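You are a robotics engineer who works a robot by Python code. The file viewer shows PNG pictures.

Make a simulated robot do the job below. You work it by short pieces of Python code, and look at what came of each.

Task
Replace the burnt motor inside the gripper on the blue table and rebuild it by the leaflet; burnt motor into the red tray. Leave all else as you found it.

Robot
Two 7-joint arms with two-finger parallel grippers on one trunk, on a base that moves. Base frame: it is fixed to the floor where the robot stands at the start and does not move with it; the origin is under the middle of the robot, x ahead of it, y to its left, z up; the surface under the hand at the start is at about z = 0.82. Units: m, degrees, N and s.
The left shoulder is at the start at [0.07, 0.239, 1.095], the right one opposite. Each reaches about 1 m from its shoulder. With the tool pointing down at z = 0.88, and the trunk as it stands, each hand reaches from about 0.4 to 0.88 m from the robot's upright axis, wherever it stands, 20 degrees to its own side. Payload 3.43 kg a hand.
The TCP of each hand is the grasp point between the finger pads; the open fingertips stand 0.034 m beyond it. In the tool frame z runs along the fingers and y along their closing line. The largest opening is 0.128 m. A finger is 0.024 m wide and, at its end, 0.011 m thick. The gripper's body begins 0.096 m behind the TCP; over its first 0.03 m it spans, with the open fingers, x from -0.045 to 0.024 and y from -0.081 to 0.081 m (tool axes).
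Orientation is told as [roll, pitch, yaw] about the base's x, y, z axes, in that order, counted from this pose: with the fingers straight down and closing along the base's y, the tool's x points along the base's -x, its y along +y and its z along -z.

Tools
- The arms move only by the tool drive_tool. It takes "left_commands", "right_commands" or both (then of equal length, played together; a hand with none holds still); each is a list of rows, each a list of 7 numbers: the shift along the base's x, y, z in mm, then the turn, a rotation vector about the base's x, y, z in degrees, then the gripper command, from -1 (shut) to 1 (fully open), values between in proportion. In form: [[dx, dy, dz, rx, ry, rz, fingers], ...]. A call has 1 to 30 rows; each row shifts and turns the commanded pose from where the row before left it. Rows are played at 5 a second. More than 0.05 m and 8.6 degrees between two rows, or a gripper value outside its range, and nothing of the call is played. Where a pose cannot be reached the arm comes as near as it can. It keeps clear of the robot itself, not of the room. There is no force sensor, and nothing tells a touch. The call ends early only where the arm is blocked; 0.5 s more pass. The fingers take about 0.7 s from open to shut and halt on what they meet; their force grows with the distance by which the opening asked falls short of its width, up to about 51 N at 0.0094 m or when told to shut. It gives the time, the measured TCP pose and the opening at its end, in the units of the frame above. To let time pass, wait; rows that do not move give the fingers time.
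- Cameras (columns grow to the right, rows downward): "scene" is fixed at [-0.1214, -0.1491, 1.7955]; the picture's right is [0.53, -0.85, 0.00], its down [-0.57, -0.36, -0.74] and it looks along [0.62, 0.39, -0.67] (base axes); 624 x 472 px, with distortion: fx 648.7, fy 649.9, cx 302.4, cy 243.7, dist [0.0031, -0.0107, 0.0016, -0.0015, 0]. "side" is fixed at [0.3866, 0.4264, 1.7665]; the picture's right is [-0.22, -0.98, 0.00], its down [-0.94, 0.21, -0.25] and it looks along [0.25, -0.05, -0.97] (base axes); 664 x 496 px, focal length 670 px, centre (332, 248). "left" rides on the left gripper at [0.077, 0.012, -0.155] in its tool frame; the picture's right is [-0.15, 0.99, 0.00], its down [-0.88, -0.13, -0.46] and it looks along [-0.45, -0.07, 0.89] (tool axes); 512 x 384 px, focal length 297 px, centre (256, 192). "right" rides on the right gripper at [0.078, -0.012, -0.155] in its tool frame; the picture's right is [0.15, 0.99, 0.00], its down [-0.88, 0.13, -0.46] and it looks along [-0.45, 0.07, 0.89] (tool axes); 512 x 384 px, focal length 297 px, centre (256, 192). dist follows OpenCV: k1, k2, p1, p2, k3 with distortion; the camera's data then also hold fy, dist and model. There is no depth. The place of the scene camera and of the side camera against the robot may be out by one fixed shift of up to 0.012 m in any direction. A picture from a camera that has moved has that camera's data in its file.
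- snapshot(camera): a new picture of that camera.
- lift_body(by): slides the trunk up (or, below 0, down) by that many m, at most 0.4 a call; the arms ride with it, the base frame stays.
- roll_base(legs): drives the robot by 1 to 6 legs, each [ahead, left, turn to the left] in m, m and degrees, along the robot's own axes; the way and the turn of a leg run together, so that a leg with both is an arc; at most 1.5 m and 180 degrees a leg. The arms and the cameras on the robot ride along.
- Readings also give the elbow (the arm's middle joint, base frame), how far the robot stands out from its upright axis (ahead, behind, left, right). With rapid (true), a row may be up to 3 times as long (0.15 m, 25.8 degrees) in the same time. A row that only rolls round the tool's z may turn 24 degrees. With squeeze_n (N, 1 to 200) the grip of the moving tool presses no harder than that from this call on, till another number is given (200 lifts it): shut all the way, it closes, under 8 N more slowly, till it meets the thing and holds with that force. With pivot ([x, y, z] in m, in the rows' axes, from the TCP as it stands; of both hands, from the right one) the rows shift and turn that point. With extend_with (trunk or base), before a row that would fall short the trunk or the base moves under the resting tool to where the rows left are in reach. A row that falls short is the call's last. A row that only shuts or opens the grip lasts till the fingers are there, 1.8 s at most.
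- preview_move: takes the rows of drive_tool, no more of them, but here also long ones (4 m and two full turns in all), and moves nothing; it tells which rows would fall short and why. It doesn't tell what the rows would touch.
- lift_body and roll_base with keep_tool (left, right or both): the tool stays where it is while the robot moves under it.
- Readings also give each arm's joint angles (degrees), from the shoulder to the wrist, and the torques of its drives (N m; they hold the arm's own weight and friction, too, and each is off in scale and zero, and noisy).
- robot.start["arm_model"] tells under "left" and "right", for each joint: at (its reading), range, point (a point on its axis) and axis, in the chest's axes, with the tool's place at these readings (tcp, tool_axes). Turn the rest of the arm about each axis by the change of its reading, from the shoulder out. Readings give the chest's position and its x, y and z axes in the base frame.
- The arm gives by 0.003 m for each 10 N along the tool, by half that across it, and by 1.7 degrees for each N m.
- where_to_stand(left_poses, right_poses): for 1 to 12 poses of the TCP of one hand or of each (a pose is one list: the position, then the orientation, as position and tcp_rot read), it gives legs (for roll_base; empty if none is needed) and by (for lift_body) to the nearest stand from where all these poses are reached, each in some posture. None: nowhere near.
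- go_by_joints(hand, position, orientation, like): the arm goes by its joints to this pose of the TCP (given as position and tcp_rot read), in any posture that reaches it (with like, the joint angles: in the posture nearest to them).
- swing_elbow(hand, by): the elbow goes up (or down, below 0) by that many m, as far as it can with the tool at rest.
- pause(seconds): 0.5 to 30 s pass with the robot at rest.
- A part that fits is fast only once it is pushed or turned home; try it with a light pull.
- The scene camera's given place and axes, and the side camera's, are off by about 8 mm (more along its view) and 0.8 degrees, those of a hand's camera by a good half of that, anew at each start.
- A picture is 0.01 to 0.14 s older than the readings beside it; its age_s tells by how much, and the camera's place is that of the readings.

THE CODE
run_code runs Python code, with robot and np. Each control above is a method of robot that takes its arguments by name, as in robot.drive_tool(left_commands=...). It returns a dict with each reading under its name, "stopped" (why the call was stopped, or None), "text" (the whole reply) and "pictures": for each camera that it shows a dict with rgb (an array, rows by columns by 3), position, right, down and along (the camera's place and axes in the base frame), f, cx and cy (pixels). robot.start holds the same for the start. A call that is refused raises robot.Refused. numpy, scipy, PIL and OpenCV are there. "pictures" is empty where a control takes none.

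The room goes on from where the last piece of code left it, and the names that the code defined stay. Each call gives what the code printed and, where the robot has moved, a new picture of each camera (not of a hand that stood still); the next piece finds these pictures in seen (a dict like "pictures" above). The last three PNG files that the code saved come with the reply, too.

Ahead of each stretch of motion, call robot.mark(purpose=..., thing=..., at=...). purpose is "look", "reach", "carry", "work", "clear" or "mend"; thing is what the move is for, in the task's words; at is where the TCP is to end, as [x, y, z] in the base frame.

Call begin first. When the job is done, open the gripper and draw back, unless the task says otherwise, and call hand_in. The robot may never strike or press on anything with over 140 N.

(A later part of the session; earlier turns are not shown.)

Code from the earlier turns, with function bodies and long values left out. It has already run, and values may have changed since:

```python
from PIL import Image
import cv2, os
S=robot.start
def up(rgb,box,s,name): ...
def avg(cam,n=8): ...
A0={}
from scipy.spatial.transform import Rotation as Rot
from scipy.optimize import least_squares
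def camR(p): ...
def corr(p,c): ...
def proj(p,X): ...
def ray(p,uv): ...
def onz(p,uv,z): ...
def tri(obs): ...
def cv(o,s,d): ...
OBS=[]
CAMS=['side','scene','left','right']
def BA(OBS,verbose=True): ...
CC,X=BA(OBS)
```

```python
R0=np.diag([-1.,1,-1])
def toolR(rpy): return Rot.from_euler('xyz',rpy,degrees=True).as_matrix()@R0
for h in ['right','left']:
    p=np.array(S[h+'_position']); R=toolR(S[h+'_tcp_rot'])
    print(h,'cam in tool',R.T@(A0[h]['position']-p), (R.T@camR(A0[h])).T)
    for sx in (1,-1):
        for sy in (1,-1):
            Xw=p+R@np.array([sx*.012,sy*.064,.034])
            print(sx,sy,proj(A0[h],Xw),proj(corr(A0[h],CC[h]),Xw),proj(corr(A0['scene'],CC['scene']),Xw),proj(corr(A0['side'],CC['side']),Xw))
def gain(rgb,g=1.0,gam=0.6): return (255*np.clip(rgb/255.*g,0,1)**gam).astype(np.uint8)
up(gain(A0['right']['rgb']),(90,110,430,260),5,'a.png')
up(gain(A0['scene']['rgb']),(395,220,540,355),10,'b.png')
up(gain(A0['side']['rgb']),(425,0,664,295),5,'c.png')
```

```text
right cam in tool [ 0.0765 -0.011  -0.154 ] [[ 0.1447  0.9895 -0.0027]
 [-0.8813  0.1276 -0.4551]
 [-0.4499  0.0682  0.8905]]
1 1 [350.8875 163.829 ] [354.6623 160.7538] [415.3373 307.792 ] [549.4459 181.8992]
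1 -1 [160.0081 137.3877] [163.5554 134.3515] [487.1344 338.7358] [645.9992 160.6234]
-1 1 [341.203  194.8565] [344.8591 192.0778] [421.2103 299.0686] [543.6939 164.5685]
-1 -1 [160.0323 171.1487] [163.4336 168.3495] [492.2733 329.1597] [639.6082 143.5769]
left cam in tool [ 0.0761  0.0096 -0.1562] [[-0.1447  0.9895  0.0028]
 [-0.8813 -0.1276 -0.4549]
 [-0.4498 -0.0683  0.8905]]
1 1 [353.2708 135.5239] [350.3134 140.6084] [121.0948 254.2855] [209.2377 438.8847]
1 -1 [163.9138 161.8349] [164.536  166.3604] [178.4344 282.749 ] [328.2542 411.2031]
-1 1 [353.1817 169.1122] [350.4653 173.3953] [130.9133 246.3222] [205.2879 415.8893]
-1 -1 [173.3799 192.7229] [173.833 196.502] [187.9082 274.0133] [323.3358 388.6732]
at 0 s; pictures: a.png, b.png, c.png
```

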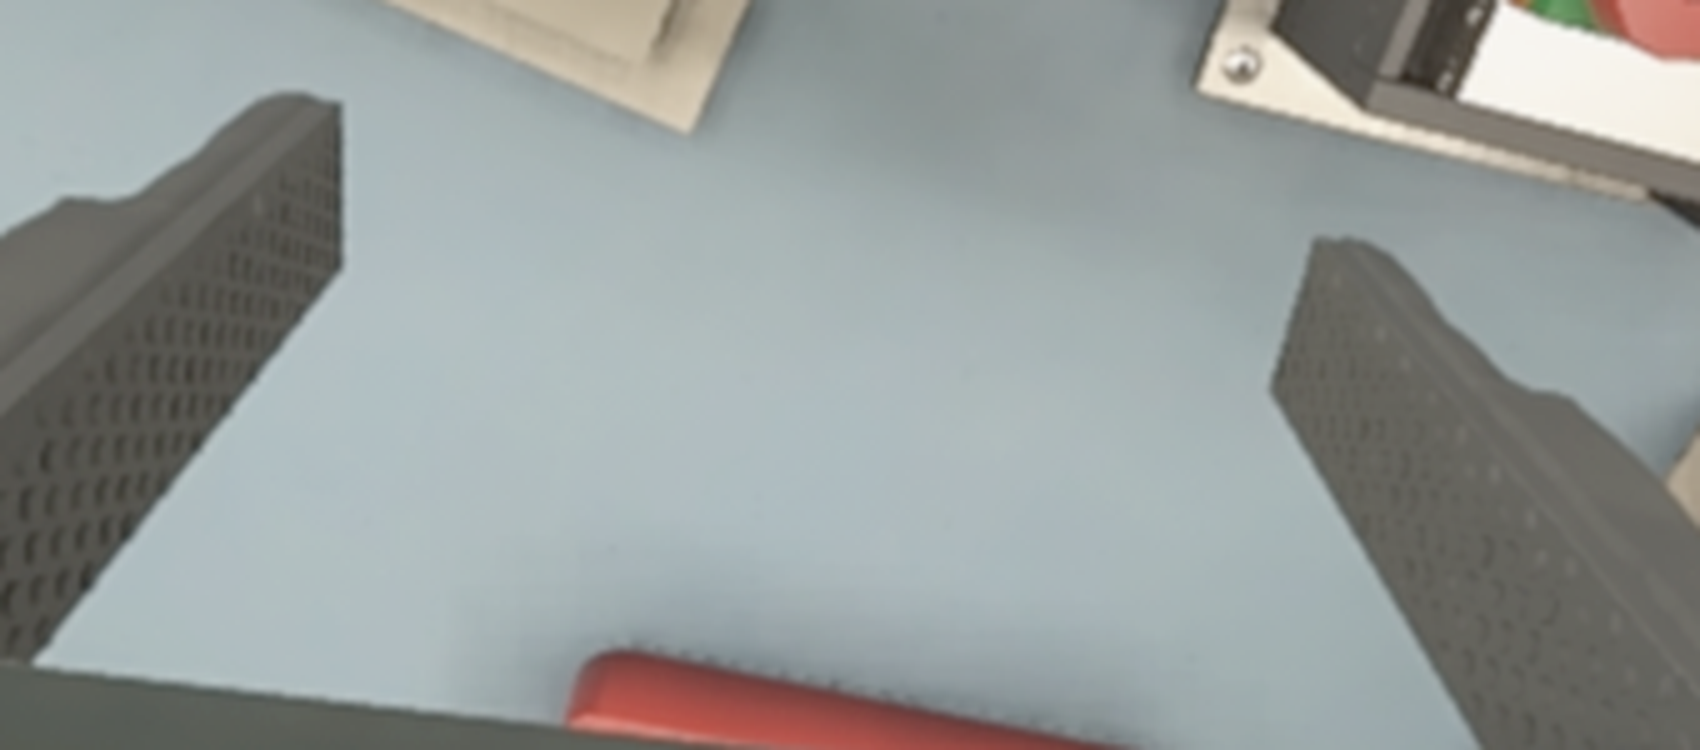

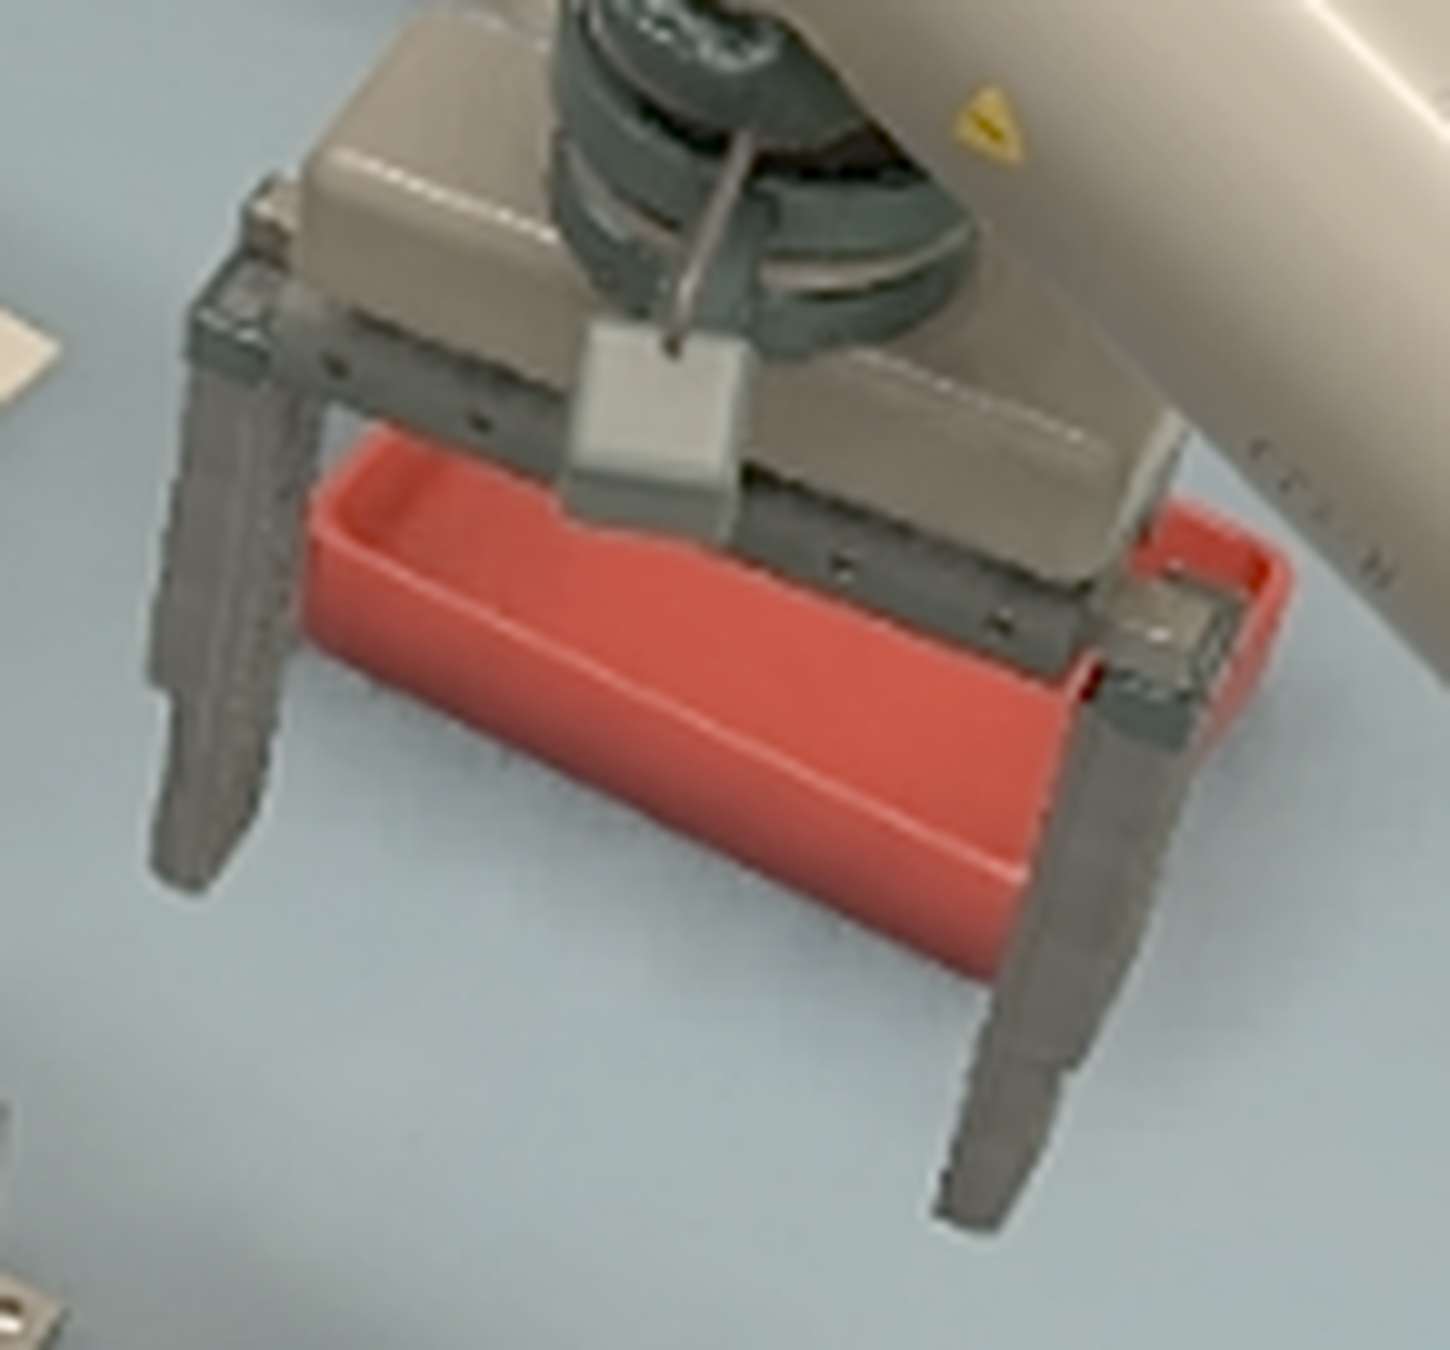

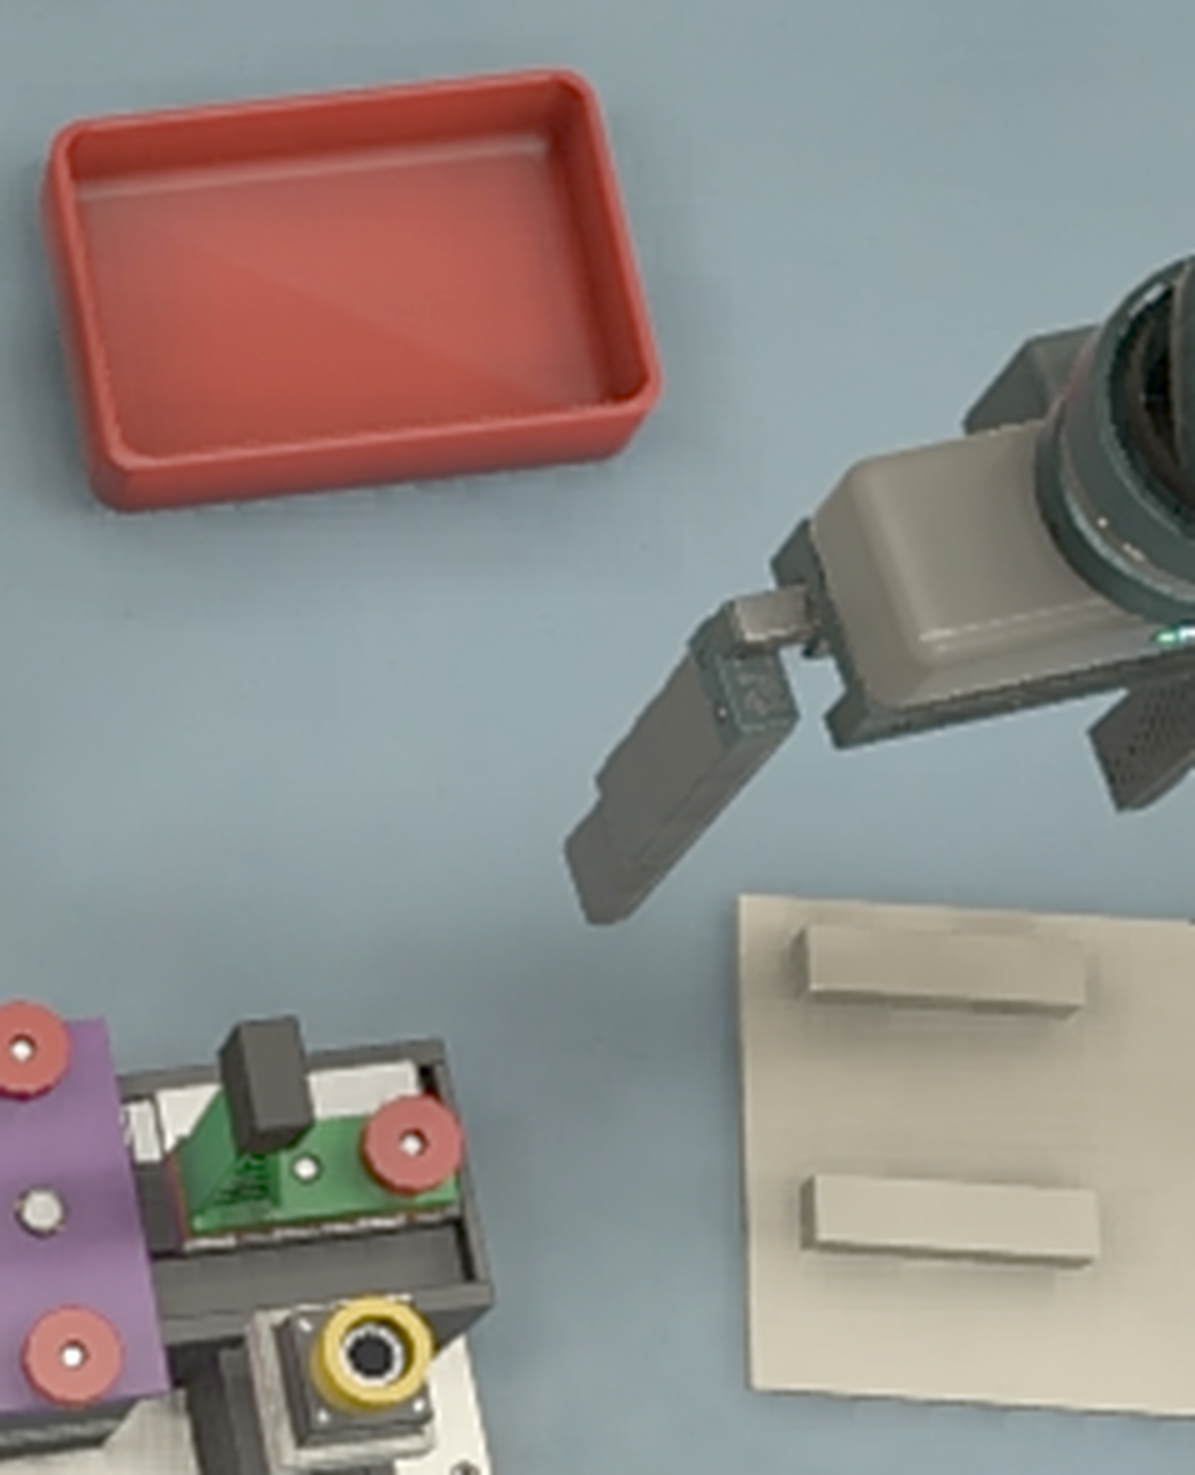

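```python
up(gain(A0['left']['rgb']),(120,115,410,215),6,'a.png')
up(gain(A0['scene']['rgb']),(395,355,545,472),9,'b.png')
up(gain(A0['scene']['rgb']),(90,200,220,300),9,'c.png')
```

```text
at 0 s; pictures: a.png, b.png, c.png
```

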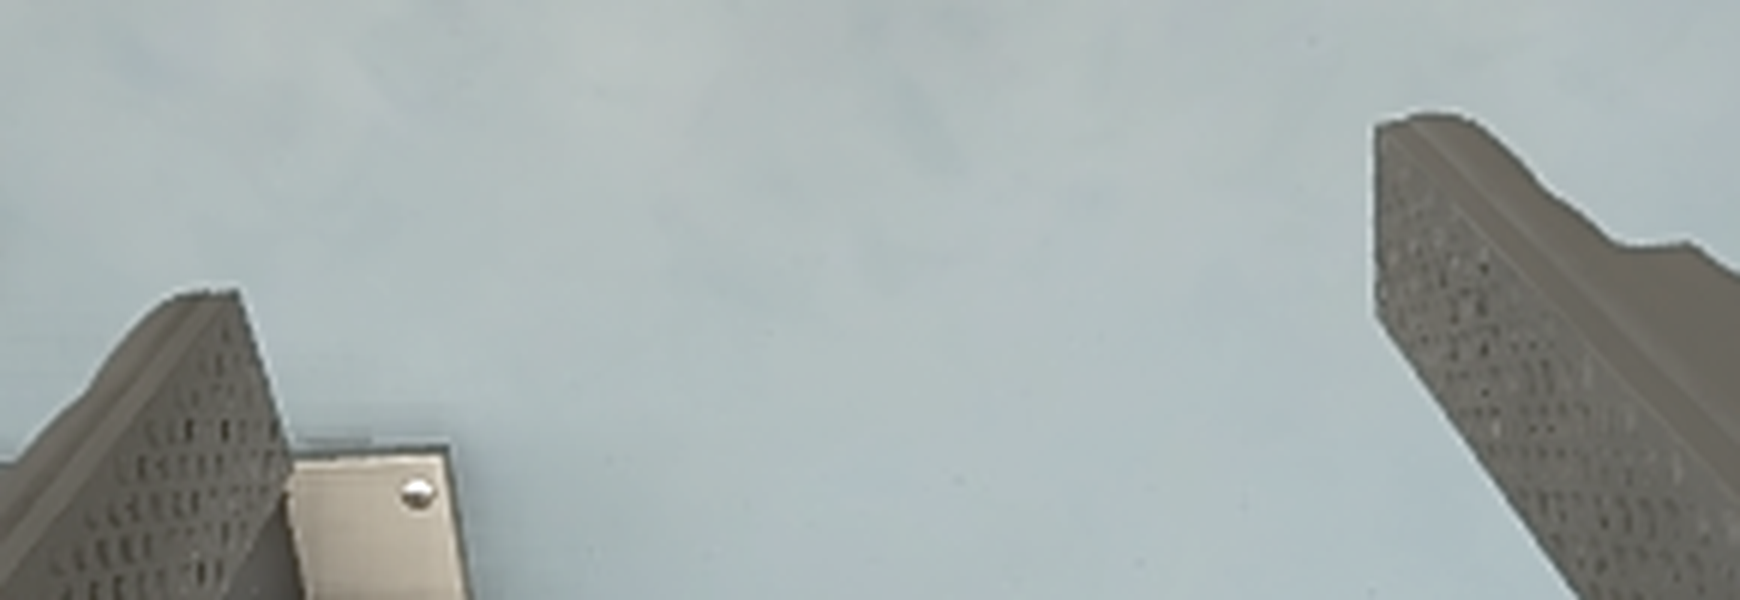

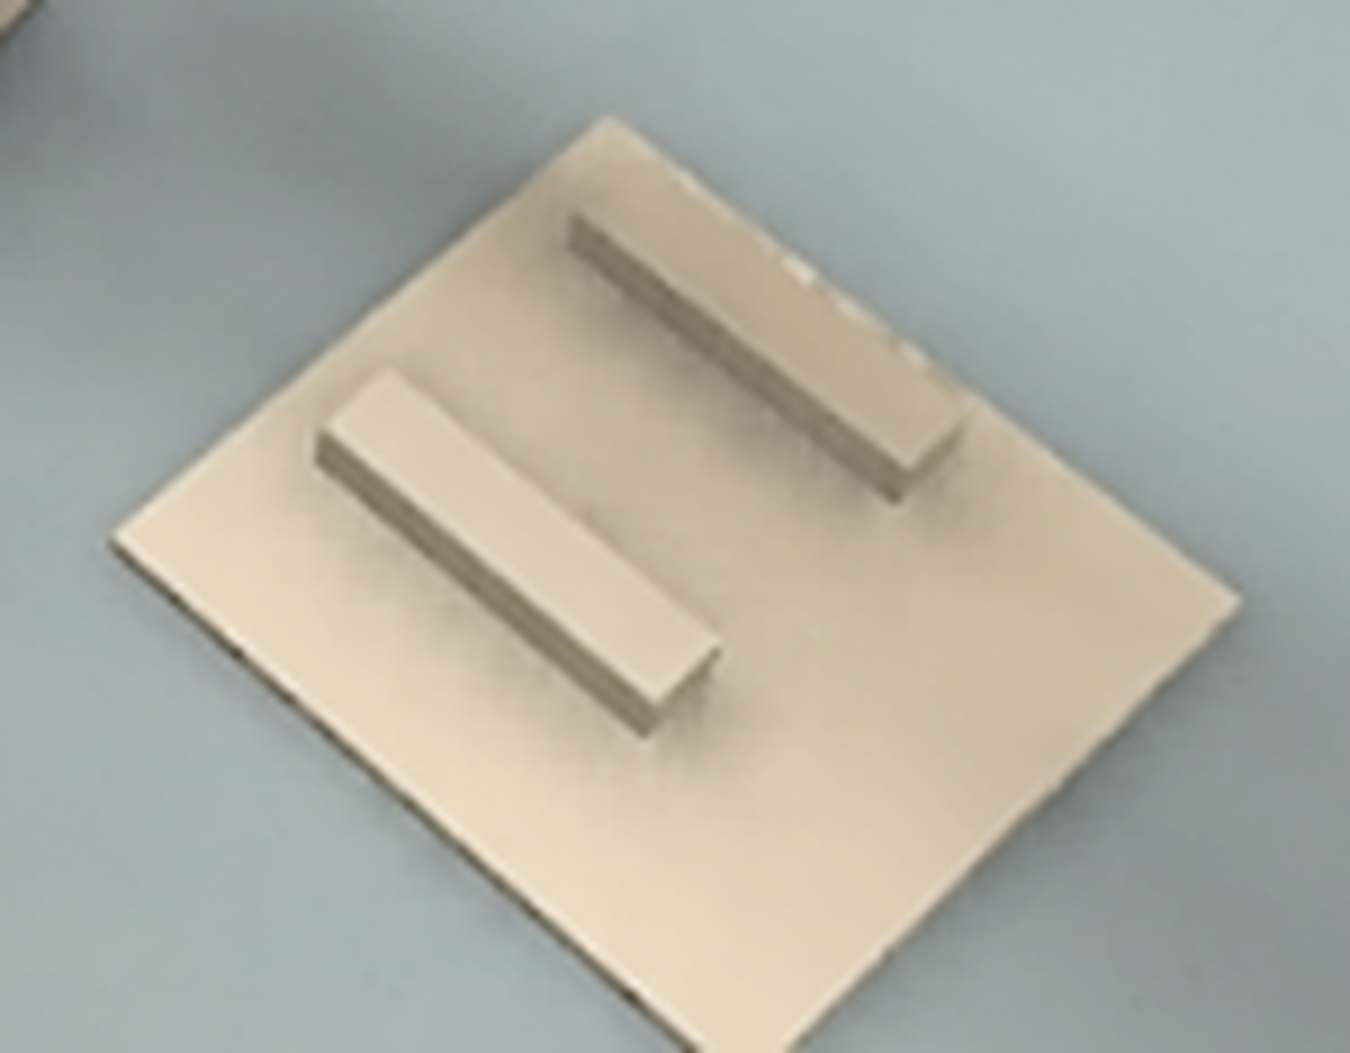

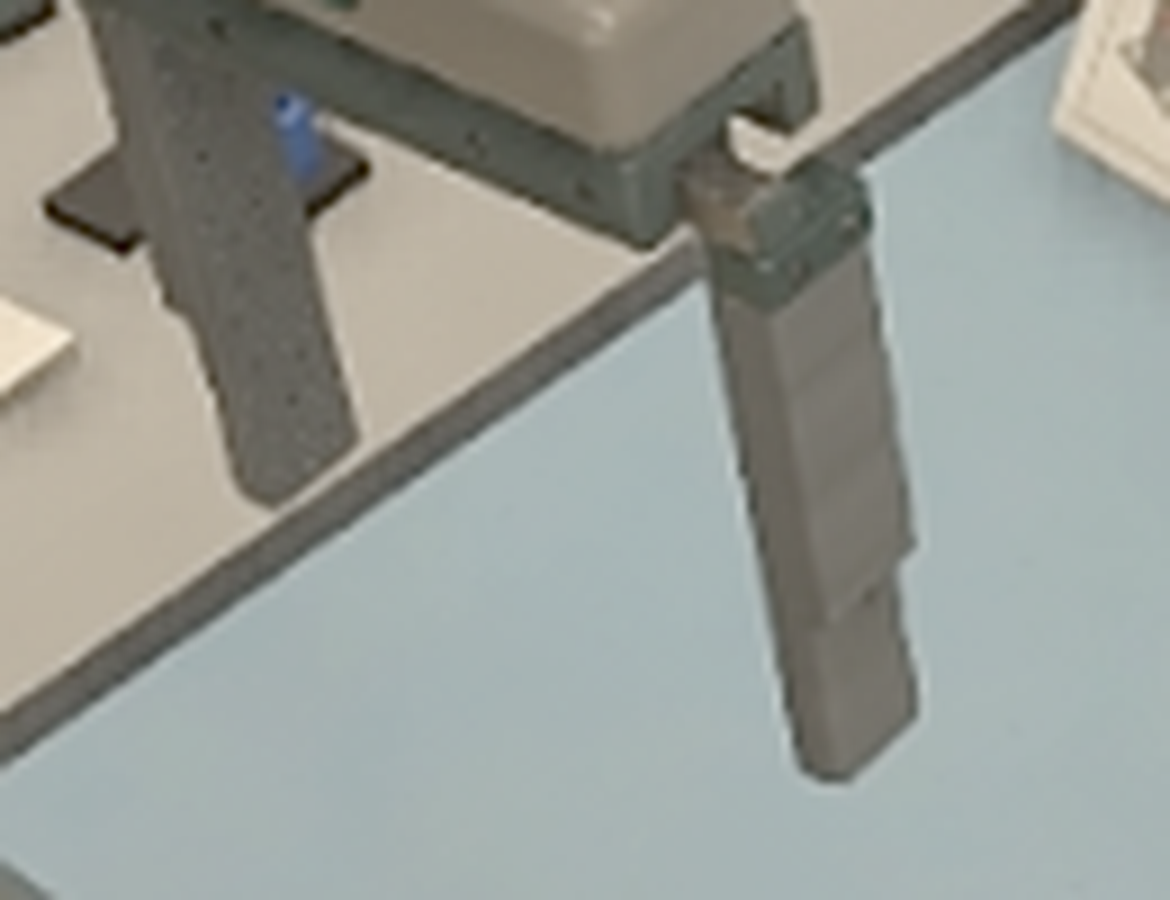

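```python
OBS[0][2].pop('hNR',None)
OBS[0][2].update(cv((425,0),5,dict(rFL=(739,895),rNL=(751,1388),b1NL=(808,991),b1NR=(1085,1005),b2NL=(818,1241),b2NR=(1100,1256),b2FL=(815,1175),b2FR=(1097,1190))))
OBS[0][2].update(cv((320,180),6,dict(kLa=(522,322),kLb=(600,315),kRa=(936,279),kRb=(1007,270),kRc=(986,140))))
OBS[1][2].update(cv((395,355),9,dict(rFL=(610,113),rNL=(110,536),rFR=(1243,599),b1NL=(574,211),b1NR=(908,472),b2NL=(321,429),b2NR=(655,706),b2FR=(722,648),b2FL=(390,369))))
OBS[1][2].update(cv((230,230),6,dict(kLa=(457,180),kLb=(490,201),kRa=(677,299),kRb=(713,321),kRc=(767,271))))
OBS[2][2].update(cv((70,0),6,dict(rFL=(947,822),rFR=(144,464),b1NL=(930,638),b1NR=(487,432),b2NL=(1113,187),b2FL=(1066,311),b2FR=(586,70))))
def fpt(rd,h,sx,sy,z=.034,w=None):
    w=rd[h+'_gripper_width'] if w is None else w
    return np.array(rd[h+'_position'])+toolR(rd[h+'_tcp_rot'])@np.array([sx*.0118,sy*w/2,z])
KN=[] # (cam,pic,X,uv,sigma)
for (sx,sy),uv in cv((90,110),5,{(1,-1):(342,102),(-1,-1):(343,267),(1,1):(1315,238),(-1,1):(1270,388)}).items():
    KN.append(('right',A0['right'],fpt(S,'right',sx,sy),uv,0.8))
for (sx,sy),uv in cv((120,115),6,{(1,-1):(239,289),(-1,-1):(294,462),(1,1):(1375,126),(-1,1):(1375,315)}).items():
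    KN.append(('left',A0['left'],fpt(S,'left',sx,sy),uv,0.8))
KN.append(('scene',A0['scene'],fpt(S,'right',1,-1),(488.2,341.7),0.8))
KN.append(('scene',A0['scene'],fpt(S,'left',-1,1),(90+360/9,200+440/9),0.8))
KN.append(('scene',A0['scene'],fpt(S,'left',1,1),(90+272/9,200+511/9),0.8))
KN.append(('side',A0['side'],fpt(S,'right',-1,-1),(642.8,146.6),0.8))
KN.append(('side',A0['side'],fpt(S,'right',1,-1),(648.8,162.2),0.8))
LEV=[['cFL','cFR','cBL','cBR'],['sFL','sFR','sBL','sBR'],['nL','nR'],['nN','nF'],['pL','pR'],['yL','yR'],['vNL','vNR','vFR','vFL'],['hNR','hFR','hFL'],['rFL','rNL','rFR'],['b1NL','b1NR','b2NL','b2NR','b2FL','b2FR'],['kLa','kLb','kRa','kRb','kRc']]
def BA(OBS,KN,verbose=True,pn=0.0006):
    names=sorted({k for _,_,d in OBS for k in d if sum(k in e for _,_,e in OBS)>=2})
    ix={k:i for i,k in enumerate(names)}
    X0=np.array([tri([(p,d[k]) for _,p,d in OBS if k in d]) for k in names])
    nv=len(OBS)
    def res(x):
        C=x[:24].reshape(4,6); V=x[24:24+6*nv].reshape(nv,6); X=x[24+6*nv:].reshape(-1,3); r=[]
        for j,(c,p,d) in enumerate(OBS):
            q=corr(p,C[CAMS.index(c)]+V[j])
            ks=[k for k in d if k in ix]
            r+=list(((proj(q,X[[ix[k] for k in ks]])-np.array([d[k] for k in ks]))/0.35).ravel())
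            hand=c in('left','right')
            r+=list(V[j,:3]/(pn if hand else 1e-5))+list(V[j,3:]/np.radians(0.1 if hand else 0.002))
        for c,p,Xk,uv,sg in KN:
            r+=list((proj(corr(p,C[CAMS.index(c)]),Xk)-uv)/sg)
        for g in LEV:
            z=np.array([X[ix[k],2] for k in g if k in ix])
            if len(z)>1: r+=list((z-z.mean())/0.0003)
        for i,c in enumerate(CAMS):
            sp,sr=(0.008,0.6) if i<2 else (0.003,0.35)
            r+=list(C[i,:3]/sp)+list(C[i,3:]/np.radians(sr))
        return np.array(r)
    o=least_squares(res,np.r_[np.zeros(24+6*nv),X0.ravel()],loss='soft_l1',x_scale=0.001,max_nfev=60)
    C=dict(zip(CAMS,o.x[:24].reshape(4,6))); V=o.x[24:24+6*nv].reshape(nv,6); X=dict(zip(names,o.x[24+6*nv:].reshape(-1,3)))
    if verbose:
        for c in C: print(c,C[c][:3]*1000,np.degrees(C[c][3:]))
        for j,(c,p,d) in enumerate(OBS):
            if c in('left','right'): print(' view',j,c,np.round(V[j,:3]*1000,2),np.round(np.degrees(V[j,3:]),2))
        for k in X: print(k,X[k],[ round(float(np.linalg.norm(proj(corr(p,C[c]+V[j]),X[k])-d[k])),1) for j,(c,p,d) in enumerate(OBS) if k in d])
        print('KN',[(c,np.round(proj(corr(p,C[c]),Xk)-uv,1).tolist()) for c,p,Xk,uv,sg in KN])
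    return C,X,V
CC,X,VV=BA(OBS,KN)
```

```text
side [ 3.1983 -1.6015 10.863 ] [ 0.3712 -0.252   0.2775]
scene [ 5.6833  2.6653 12.7387] [ 0.475  -0.3753  0.1934]
left [ 3.4669 -0.5006 -0.1711] [-0.1632 -0.1783  0.111 ]
right [-0.2176  5.1984  3.7016] [ 0.2021 -0.0495  0.1684]
 view 2 right [-0.03  0.32 -0.03] [ 0.   -0.01  0.02]
 view 3 left [ 0.01 -0.   -0.33] [-0.01 -0.03  0.  ]
b1NL [ 0.6249 -0.0051  0.8327] [0.6, 0.1, 0.3]
b1NR [ 0.6023 -0.0815  0.8327] [0.0, 0.1, 0.1]
b2FL [0.5706 0.0112 0.8328] [0.1, 0.4, 0.2]
b2FR [ 0.548  -0.0658  0.8327] [0.5, 0.3, 0.1]
b2NL [0.5519 0.0164 0.8327] [0.1, 0.2, 0.1]
b2NR [ 0.5297 -0.0601  0.8328] [0.2, 0.2]
cBL [0.6607 0.3649 0.8222] [0.1, 0.1]
cBR [0.6341 0.1112 0.8222] [0.2, 0.1]
cFL [0.5252 0.3791 0.8221] [0.1, 0.2, 0.3]
cFR [0.4999 0.1247 0.8221] [0.2, 0.4, 0.3]
hFR [0.6184 0.1228 0.8899] [0.2, 0.4, 0.1]
hNR [0.5443 0.1304 0.8897] [0.4, 0.1]
kLa [0.5849 0.2927 1.0063] [0.3, 1.1]
kLb [0.5828 0.2779 1.0064] [0.0, 0.1]
kRa [0.5757 0.2123 1.0065] [0.3, 0.5]
kRb [0.5742 0.1987 1.0065] [0.2, 0.3]
kRc [0.6005 0.1952 1.0065] [0.2, 0.6]
mB [0.4565 0.2354 0.8514] [0.1, 0.4, 0.2]
mS [0.4565 0.2359 0.8768] [0.1, 0.1, 0.1]
nF [0.635  0.2395 0.9121] [0.0, 0.0]
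nL [0.6032 0.3363 0.9278] [0.1, 0.2]
nN [0.5516 0.2481 0.9122] [0.1, 0.1]
nR [0.5833 0.1511 0.9277] [0.2, 0.3, 0.1]
pL [0.6008 0.3114 0.9126] [0.2, 0.1, 0.2]
pR [0.5861 0.1758 0.9127] [0.1, 0.3, 0.1]
rFL [0.6609 0.0002 0.8207] [0.3, 0.1, 0.2]
rFR [ 0.6177 -0.1443  0.8207] [0.2, 0.1]
rNL [0.5167 0.0433 0.8207] [0.1, 0.1]
sBL [0.6517 0.3589 0.8238] [0.2, 0.4]
sBR [0.6269 0.1195 0.8238] [0.4, 0.2]
sFL [0.5338 0.3706 0.8238] [0.1, 0.3, 0.2]
sFR [0.5098 0.1315 0.8239] [0.2, 0.3, 0.2, 0.3]
shaft [0.5937 0.2436 0.9005] [0.0, 0.0]
vFR [0.6421 0.2128 0.8986] [0.2, 0.1]
vNL [0.5439 0.2742 0.8985] [0.2, 0.3]
vNR [0.5393 0.2233 0.8985] [0.2, 0.3]
yL [0.5414 0.3156 0.9545] [0.1, 0.2]
yR [0.5282 0.1842 0.9546] [0.3, 0.5, 0.1]
KN [('right', [0.2, -0.5]), ('right', [0.2, 0.7]), ('right', [0.0, -1.1]), ('right', [-0.6, 0.4]), ('left', [0.3, -1.0]), ('left', [0.7, 0.5]), ('left', [-0.5, -0.5]), ('left', [-0.2, 1.0]), ('scene', [-0.3, -1.3]), ('scene', [-0.1, -0.1]), ('scene', [-0.0, -0.1]), ('side', [0.1, -0.9]), ('side', [0.5, 0.3])]
at 0 s; pictures: none, as the robot has not moved
```

```python
from scipy.interpolate import PchipInterpolator
YAW=-5.8
cmd={'right':dict(p=np.array(S['right_position']),R=Rot.identity(),g=1.0),'left':dict(p=np.array(S['left_position']),R=Rot.identity(),g=1.0)}
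def gw(w): return float(np.clip(w/0.064-1,-1,1))
def mkrows(h,wps,step=0.04,rstep=7.5,g=None,gfrac=(0,1),ease=True,n=None,blend=0.02):
    """wps: list of (pos, yaw or rpy or None). rounded-corner polyline, eased."""
    c=cmd[h]; Ps=[c['p']]; Es=[c['R'].as_euler('xyz',degrees=True)]
    for p,e in wps:
        Ps.append(np.array(p,float))
        if e is None: Es.append(Es[-1])
        elif np.isscalar(e): Es.append(np.array([0,0,e],float))
        else: Es.append(np.array(e,float))
    Q=np.c_[np.array(Ps),np.array(Es)]
    L=[np.linalg.norm(Q[i+1,:3]-Q[i,:3]) for i in range(len(Q)-1)]
    pts=[Q[0]]
    for i in range(1,len(Q)-1):
        b0=min(blend,L[i-1]*.5)/max(L[i-1],1e-9); b1=min(blend,L[i]*.5)/max(L[i],1e-9)
        a=Q[i]+(Q[i-1]-Q[i])*b0; b=Q[i]+(Q[i+1]-Q[i])*b1
        for t in np.linspace(0,1,9): pts.append((1-t)**2*a+2*t*(1-t)*Q[i]+t*t*b)
    pts.append(Q[-1]); pts=np.array(pts)
    d=np.maximum(np.linalg.norm(np.diff(pts[:,:3],axis=0),axis=1)/step,np.linalg.norm(np.diff(pts[:,3:],axis=0),axis=1)/rstep)+1e-9
    s=np.r_[0,np.cumsum(d)]
    if n is None: n=max(1,int(np.ceil(s[-1]+(1.2 if ease and s[-1]>1 else 0))))
    w=np.ones(n)
    if ease and n>=3: w[0]=0.55; w[-1]=0.35
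    t=np.cumsum(w)/w.sum()*s[-1]
    T=np.array([np.interp(t,s,pts[:,k]) for k in range(6)]).T
    rows=[]; p=c['p']; R=c['R']; g1=c['g'] if g is None else g
    for i,q in enumerate(T):
        R2=Rot.from_euler('xyz',q[3:],degrees=True)
        f=np.clip(((i+1)/n-gfrac[0])/(gfrac[1]-gfrac[0]),0,1)
        rows.append([*((q[:3]-p)*1000),*(R2*R.inv()).as_rotvec(degrees=True),c['g']+(g1-c['g'])*f]); p=q[:3]; R=R2
    return [[float(x) for x in r] for r in rows]
LOG=[]
def play(h,rows,**kw):
    r=robot.drive_tool(**{h+'_commands':rows},**kw)
    c=cmd[h]
    for q in rows:
        c['p']=c['p']+np.array(q[:3])/1000; c['R']=Rot.from_rotvec(q[3:6],degrees=True)*c['R']; c['g']=q[6]
    LOG.append((h,c['p'].copy(),r))
    print(f"t={r['clock']} stopped={r['stopped']} cmd={c['p']} {np.round(c['R'].as_euler('xyz',degrees=True),1)} read={r[h+'_position']} {r[h+'_tcp_rot']} w={r[h+'_gripper_width']} d={np.round((np.array(r[h+'_position'])-c['p'])*1000,1)}")
    print('   q',r[h+'_joint angles'],'tau',r[h+'_joint torques'],'chest',r['chest position'])
    if r['stopped']: print(r['text'])
    return r
def go(h,wps,kw={},**k): return play(h,mkrows(h,wps,**k),**kw)
def grip(h,g,**kw): return play(h,[[0,0,0,0,0,0,g]],**kw)
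nN=X['nN']
rows=mkrows('right',[((0.605,0.075,1.04),-2),((nN[0],nN[1]-0.03,1.045),YAW),((nN[0],nN[1],1.03),YAW)],g=gw(0.042),blend=0.03)
print(np.round(rows,1))
print(robot.preview_move(right_commands=rows)['text'])
robot.mark(purpose='reach',thing='near red nut of the cover',at=[float(nN[0]),float(nN[1]),0.935])
r=play('right',rows)
print(r['text']); print(r['pictures'].keys())
```

```text
[[ -7.5  13.8  12.4   0.    0.   -0.6   0.8]
 [-13.8  26.2  21.1   0.    0.   -1.1   0.7]
 [-13.6  32.1   9.5   0.    0.   -1.    0.5]
 [-12.7  34.1   1.3   0.    0.   -0.9   0.3]
 [-12.7  34.1   1.2   0.    0.   -0.9   0.2]
 [-12.4  34.2   0.7   0.    0.   -0.9  -0. ]
 [ -6.2  34.4  -8.3   0.    0.   -0.4  -0.2]
 [  0.   11.4  -5.7   0.    0.    0.   -0.3]]
every row is in reach
t=2.1 stopped=stopped in row 8 (right hand): the arm was blocked; the commanded pose is now the measured one cmd=[0.5516 0.2481 1.03  ] [ 0.   0.  -5.8] read=[0.5712, 0.1865, 1.0437] [-3.0, -1.1, -7.6] w=0.0371 d=[ 19.6 -61.6  13.7]
   q [107.5, -12.3, -84.3, 63.3, -76.9, 101.9, -95.2] tau [23.96, 3.32, 8.88, -4.59, -0.7, 0.75, 0.12] chest [0.0048, 0.0027, 1.0943]
clock: 2.1
left_position: [0.4188, 0.4834, 1.0632]
left_tcp_rot: [0.1, 0.3, -0.2]
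left_gripper_width: 0.1278
left_joint angles: [-0.1, 117.4, 11.9, 115.6, 119.4, -87.9, 28.0]
left_joint torques: [13.63, 24.26, 7.24, -2.62, 0.03, -0.39, -0.01]
left_elbow: [0.1053, 0.616, 1.2964]
right_position: [0.5712, 0.1865, 1.0437]
right_tcp_rot: [-3.0, -1.1, -7.6]
right_gripper_width: 0.0371
right_joint angles: [107.5, -12.3, -84.3, 63.3, -76.9, 101.9, -95.2]
right_joint torques: [23.96, 3.32, 8.88, -4.59, -0.7, 0.75, 0.12]
right_elbow: [0.4604, -0.1207, 1.2213]
right joints allow a turn about the tool's z of: [280.0, -70.0]
trunk travel left (down, up): [-0.575, 0.365]
robot x, y, heading: [0.0039, -0.0022, -0.2]
stands out: [0.616, 0.299, 0.705, 0.309]
chest position: [0.0048, 0.0027, 1.0943]
chest axes: [[1.0, -0.0039, -0.004], [0.0039, 1.0, -0.002], [0.004, 0.0019, 1.0]]
stopped in row 8 (right hand): the arm was blocked; the commanded pose is now the measured one
clock: 2.1
left_position: [0.4188, 0.4834, 1.0632]
left_tcp_rot: [0.1, 0.3, -0.2]
left_gripper_width: 0.1278
left_joint angles: [-0.1, 117.4, 11.9, 115.6, 119.4, -87.9, 28.0]
left_joint torques: [13.63, 24.26, 7.24, -2.62, 0.03, -0.39, -0.01]
left_elbow: [0.1053, 0.616, 1.2964]
right_position: [0.5712, 0.1865, 1.0437]
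right_tcp_rot: [-3.0, -1.1, -7.6]
right_gripper_width: 0.0371
right_joint angles: [107.5, -12.3, -84.3, 63.3, -76.9, 101.9, -95.2]
right_joint torques: [23.96, 3.32, 8.88, -4.59, -0.7, 0.75, 0.12]
right_elbow: [0.4604, -0.1207, 1.2213]
right joints allow a turn about the tool's z of: [280.0, -70.0]
trunk travel left (down, up): [-0.575, 0.365]
robot x, y, heading: [0.0039, -0.0022, -0.2]
stands out: [0.616, 0.299, 0.705, 0.309]
chest position: [0.0048, 0.0027, 1.0943]
chest axes: [[1.0, -0.0039, -0.004], [0.0039, 1.0, -0.002], [0.004, 0.0019, 1.0]]
stopped in row 8 (right hand): the arm was blocked; the commanded pose is now the measured one
dict_keys([])
at 2 s; pictures: scene, right, left, side
```

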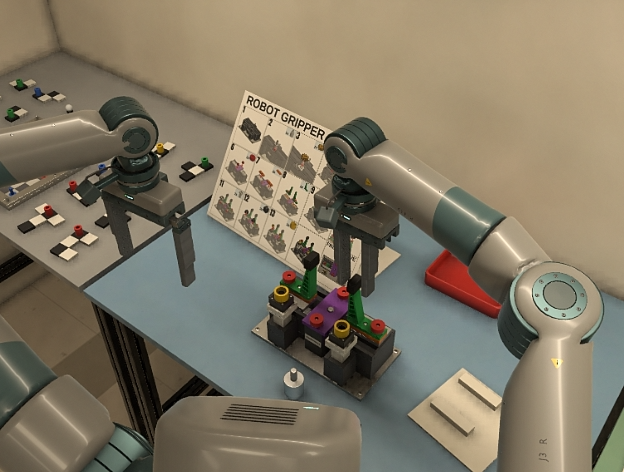

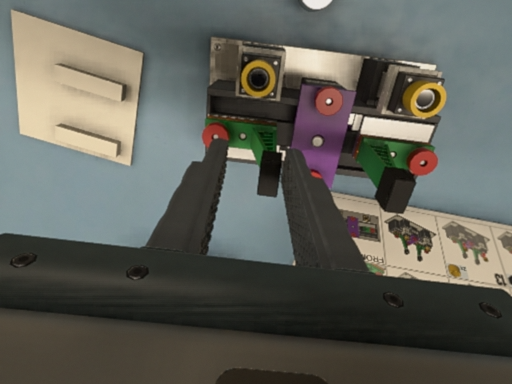

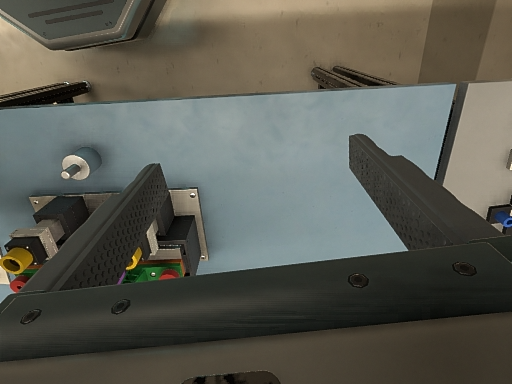

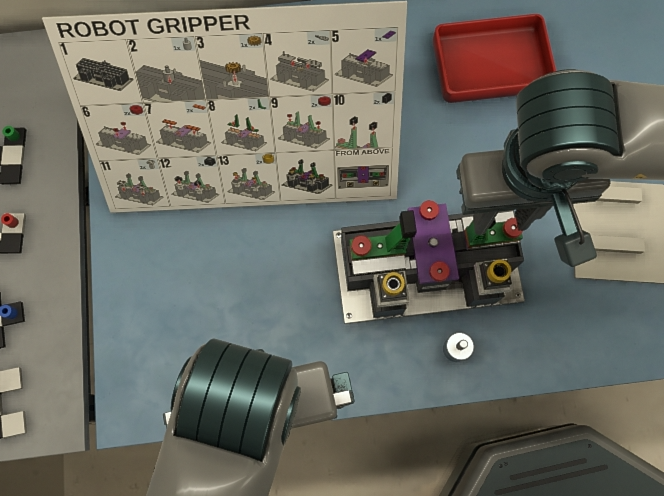

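```python
def sync(h,r):
    cmd[h]['p']=np.array(r[h+'_position']); cmd[h]['R']=Rot.from_euler('xyz',r[h+'_tcp_rot'],degrees=True)
sync('right',r); R1=r
A1={c:avg(c,6)[0] for c in ['side','scene','right']}
def pair(a,b,box,s,name,g=0.7):
    ims=[Image.fromarray(gain(x,1,g)).crop(box) for x in (a,b)]
    ims=[i.resize((int(i.width*s),int(i.height*s)),Image.LANCZOS) for i in ims]
    o=Image.new('RGB',(ims[0].width*2,ims[0].height)); o.paste(ims[0],(0,0)); o.paste(ims[1],(ims[0].width,0)); o.save(name)
pair(A0['scene']['rgb'],A1['scene']['rgb'],(260,240,400,390),7,'a.png')
pair(A0['side']['rgb'],A1['side']['rgb'],(330,190,535,330),5,'b.png')
up(gain(A1['right']['rgb'],1,.7),(190,0,460,230),6,'c.png')
p=np.array(r['right_position']); R=toolR(r['right_tcp_rot']); print(R.T@(A1['right']['position']-p), (R.T@camR(A1['right'])).T)
```

```text
[ 0.0769 -0.0119 -0.157 ] [[ 0.1471  0.9891 -0.0037]
 [-0.8816  0.1294 -0.454 ]
 [-0.4485  0.07    0.891 ]]
at 2 s; pictures: a.png, c.png
```

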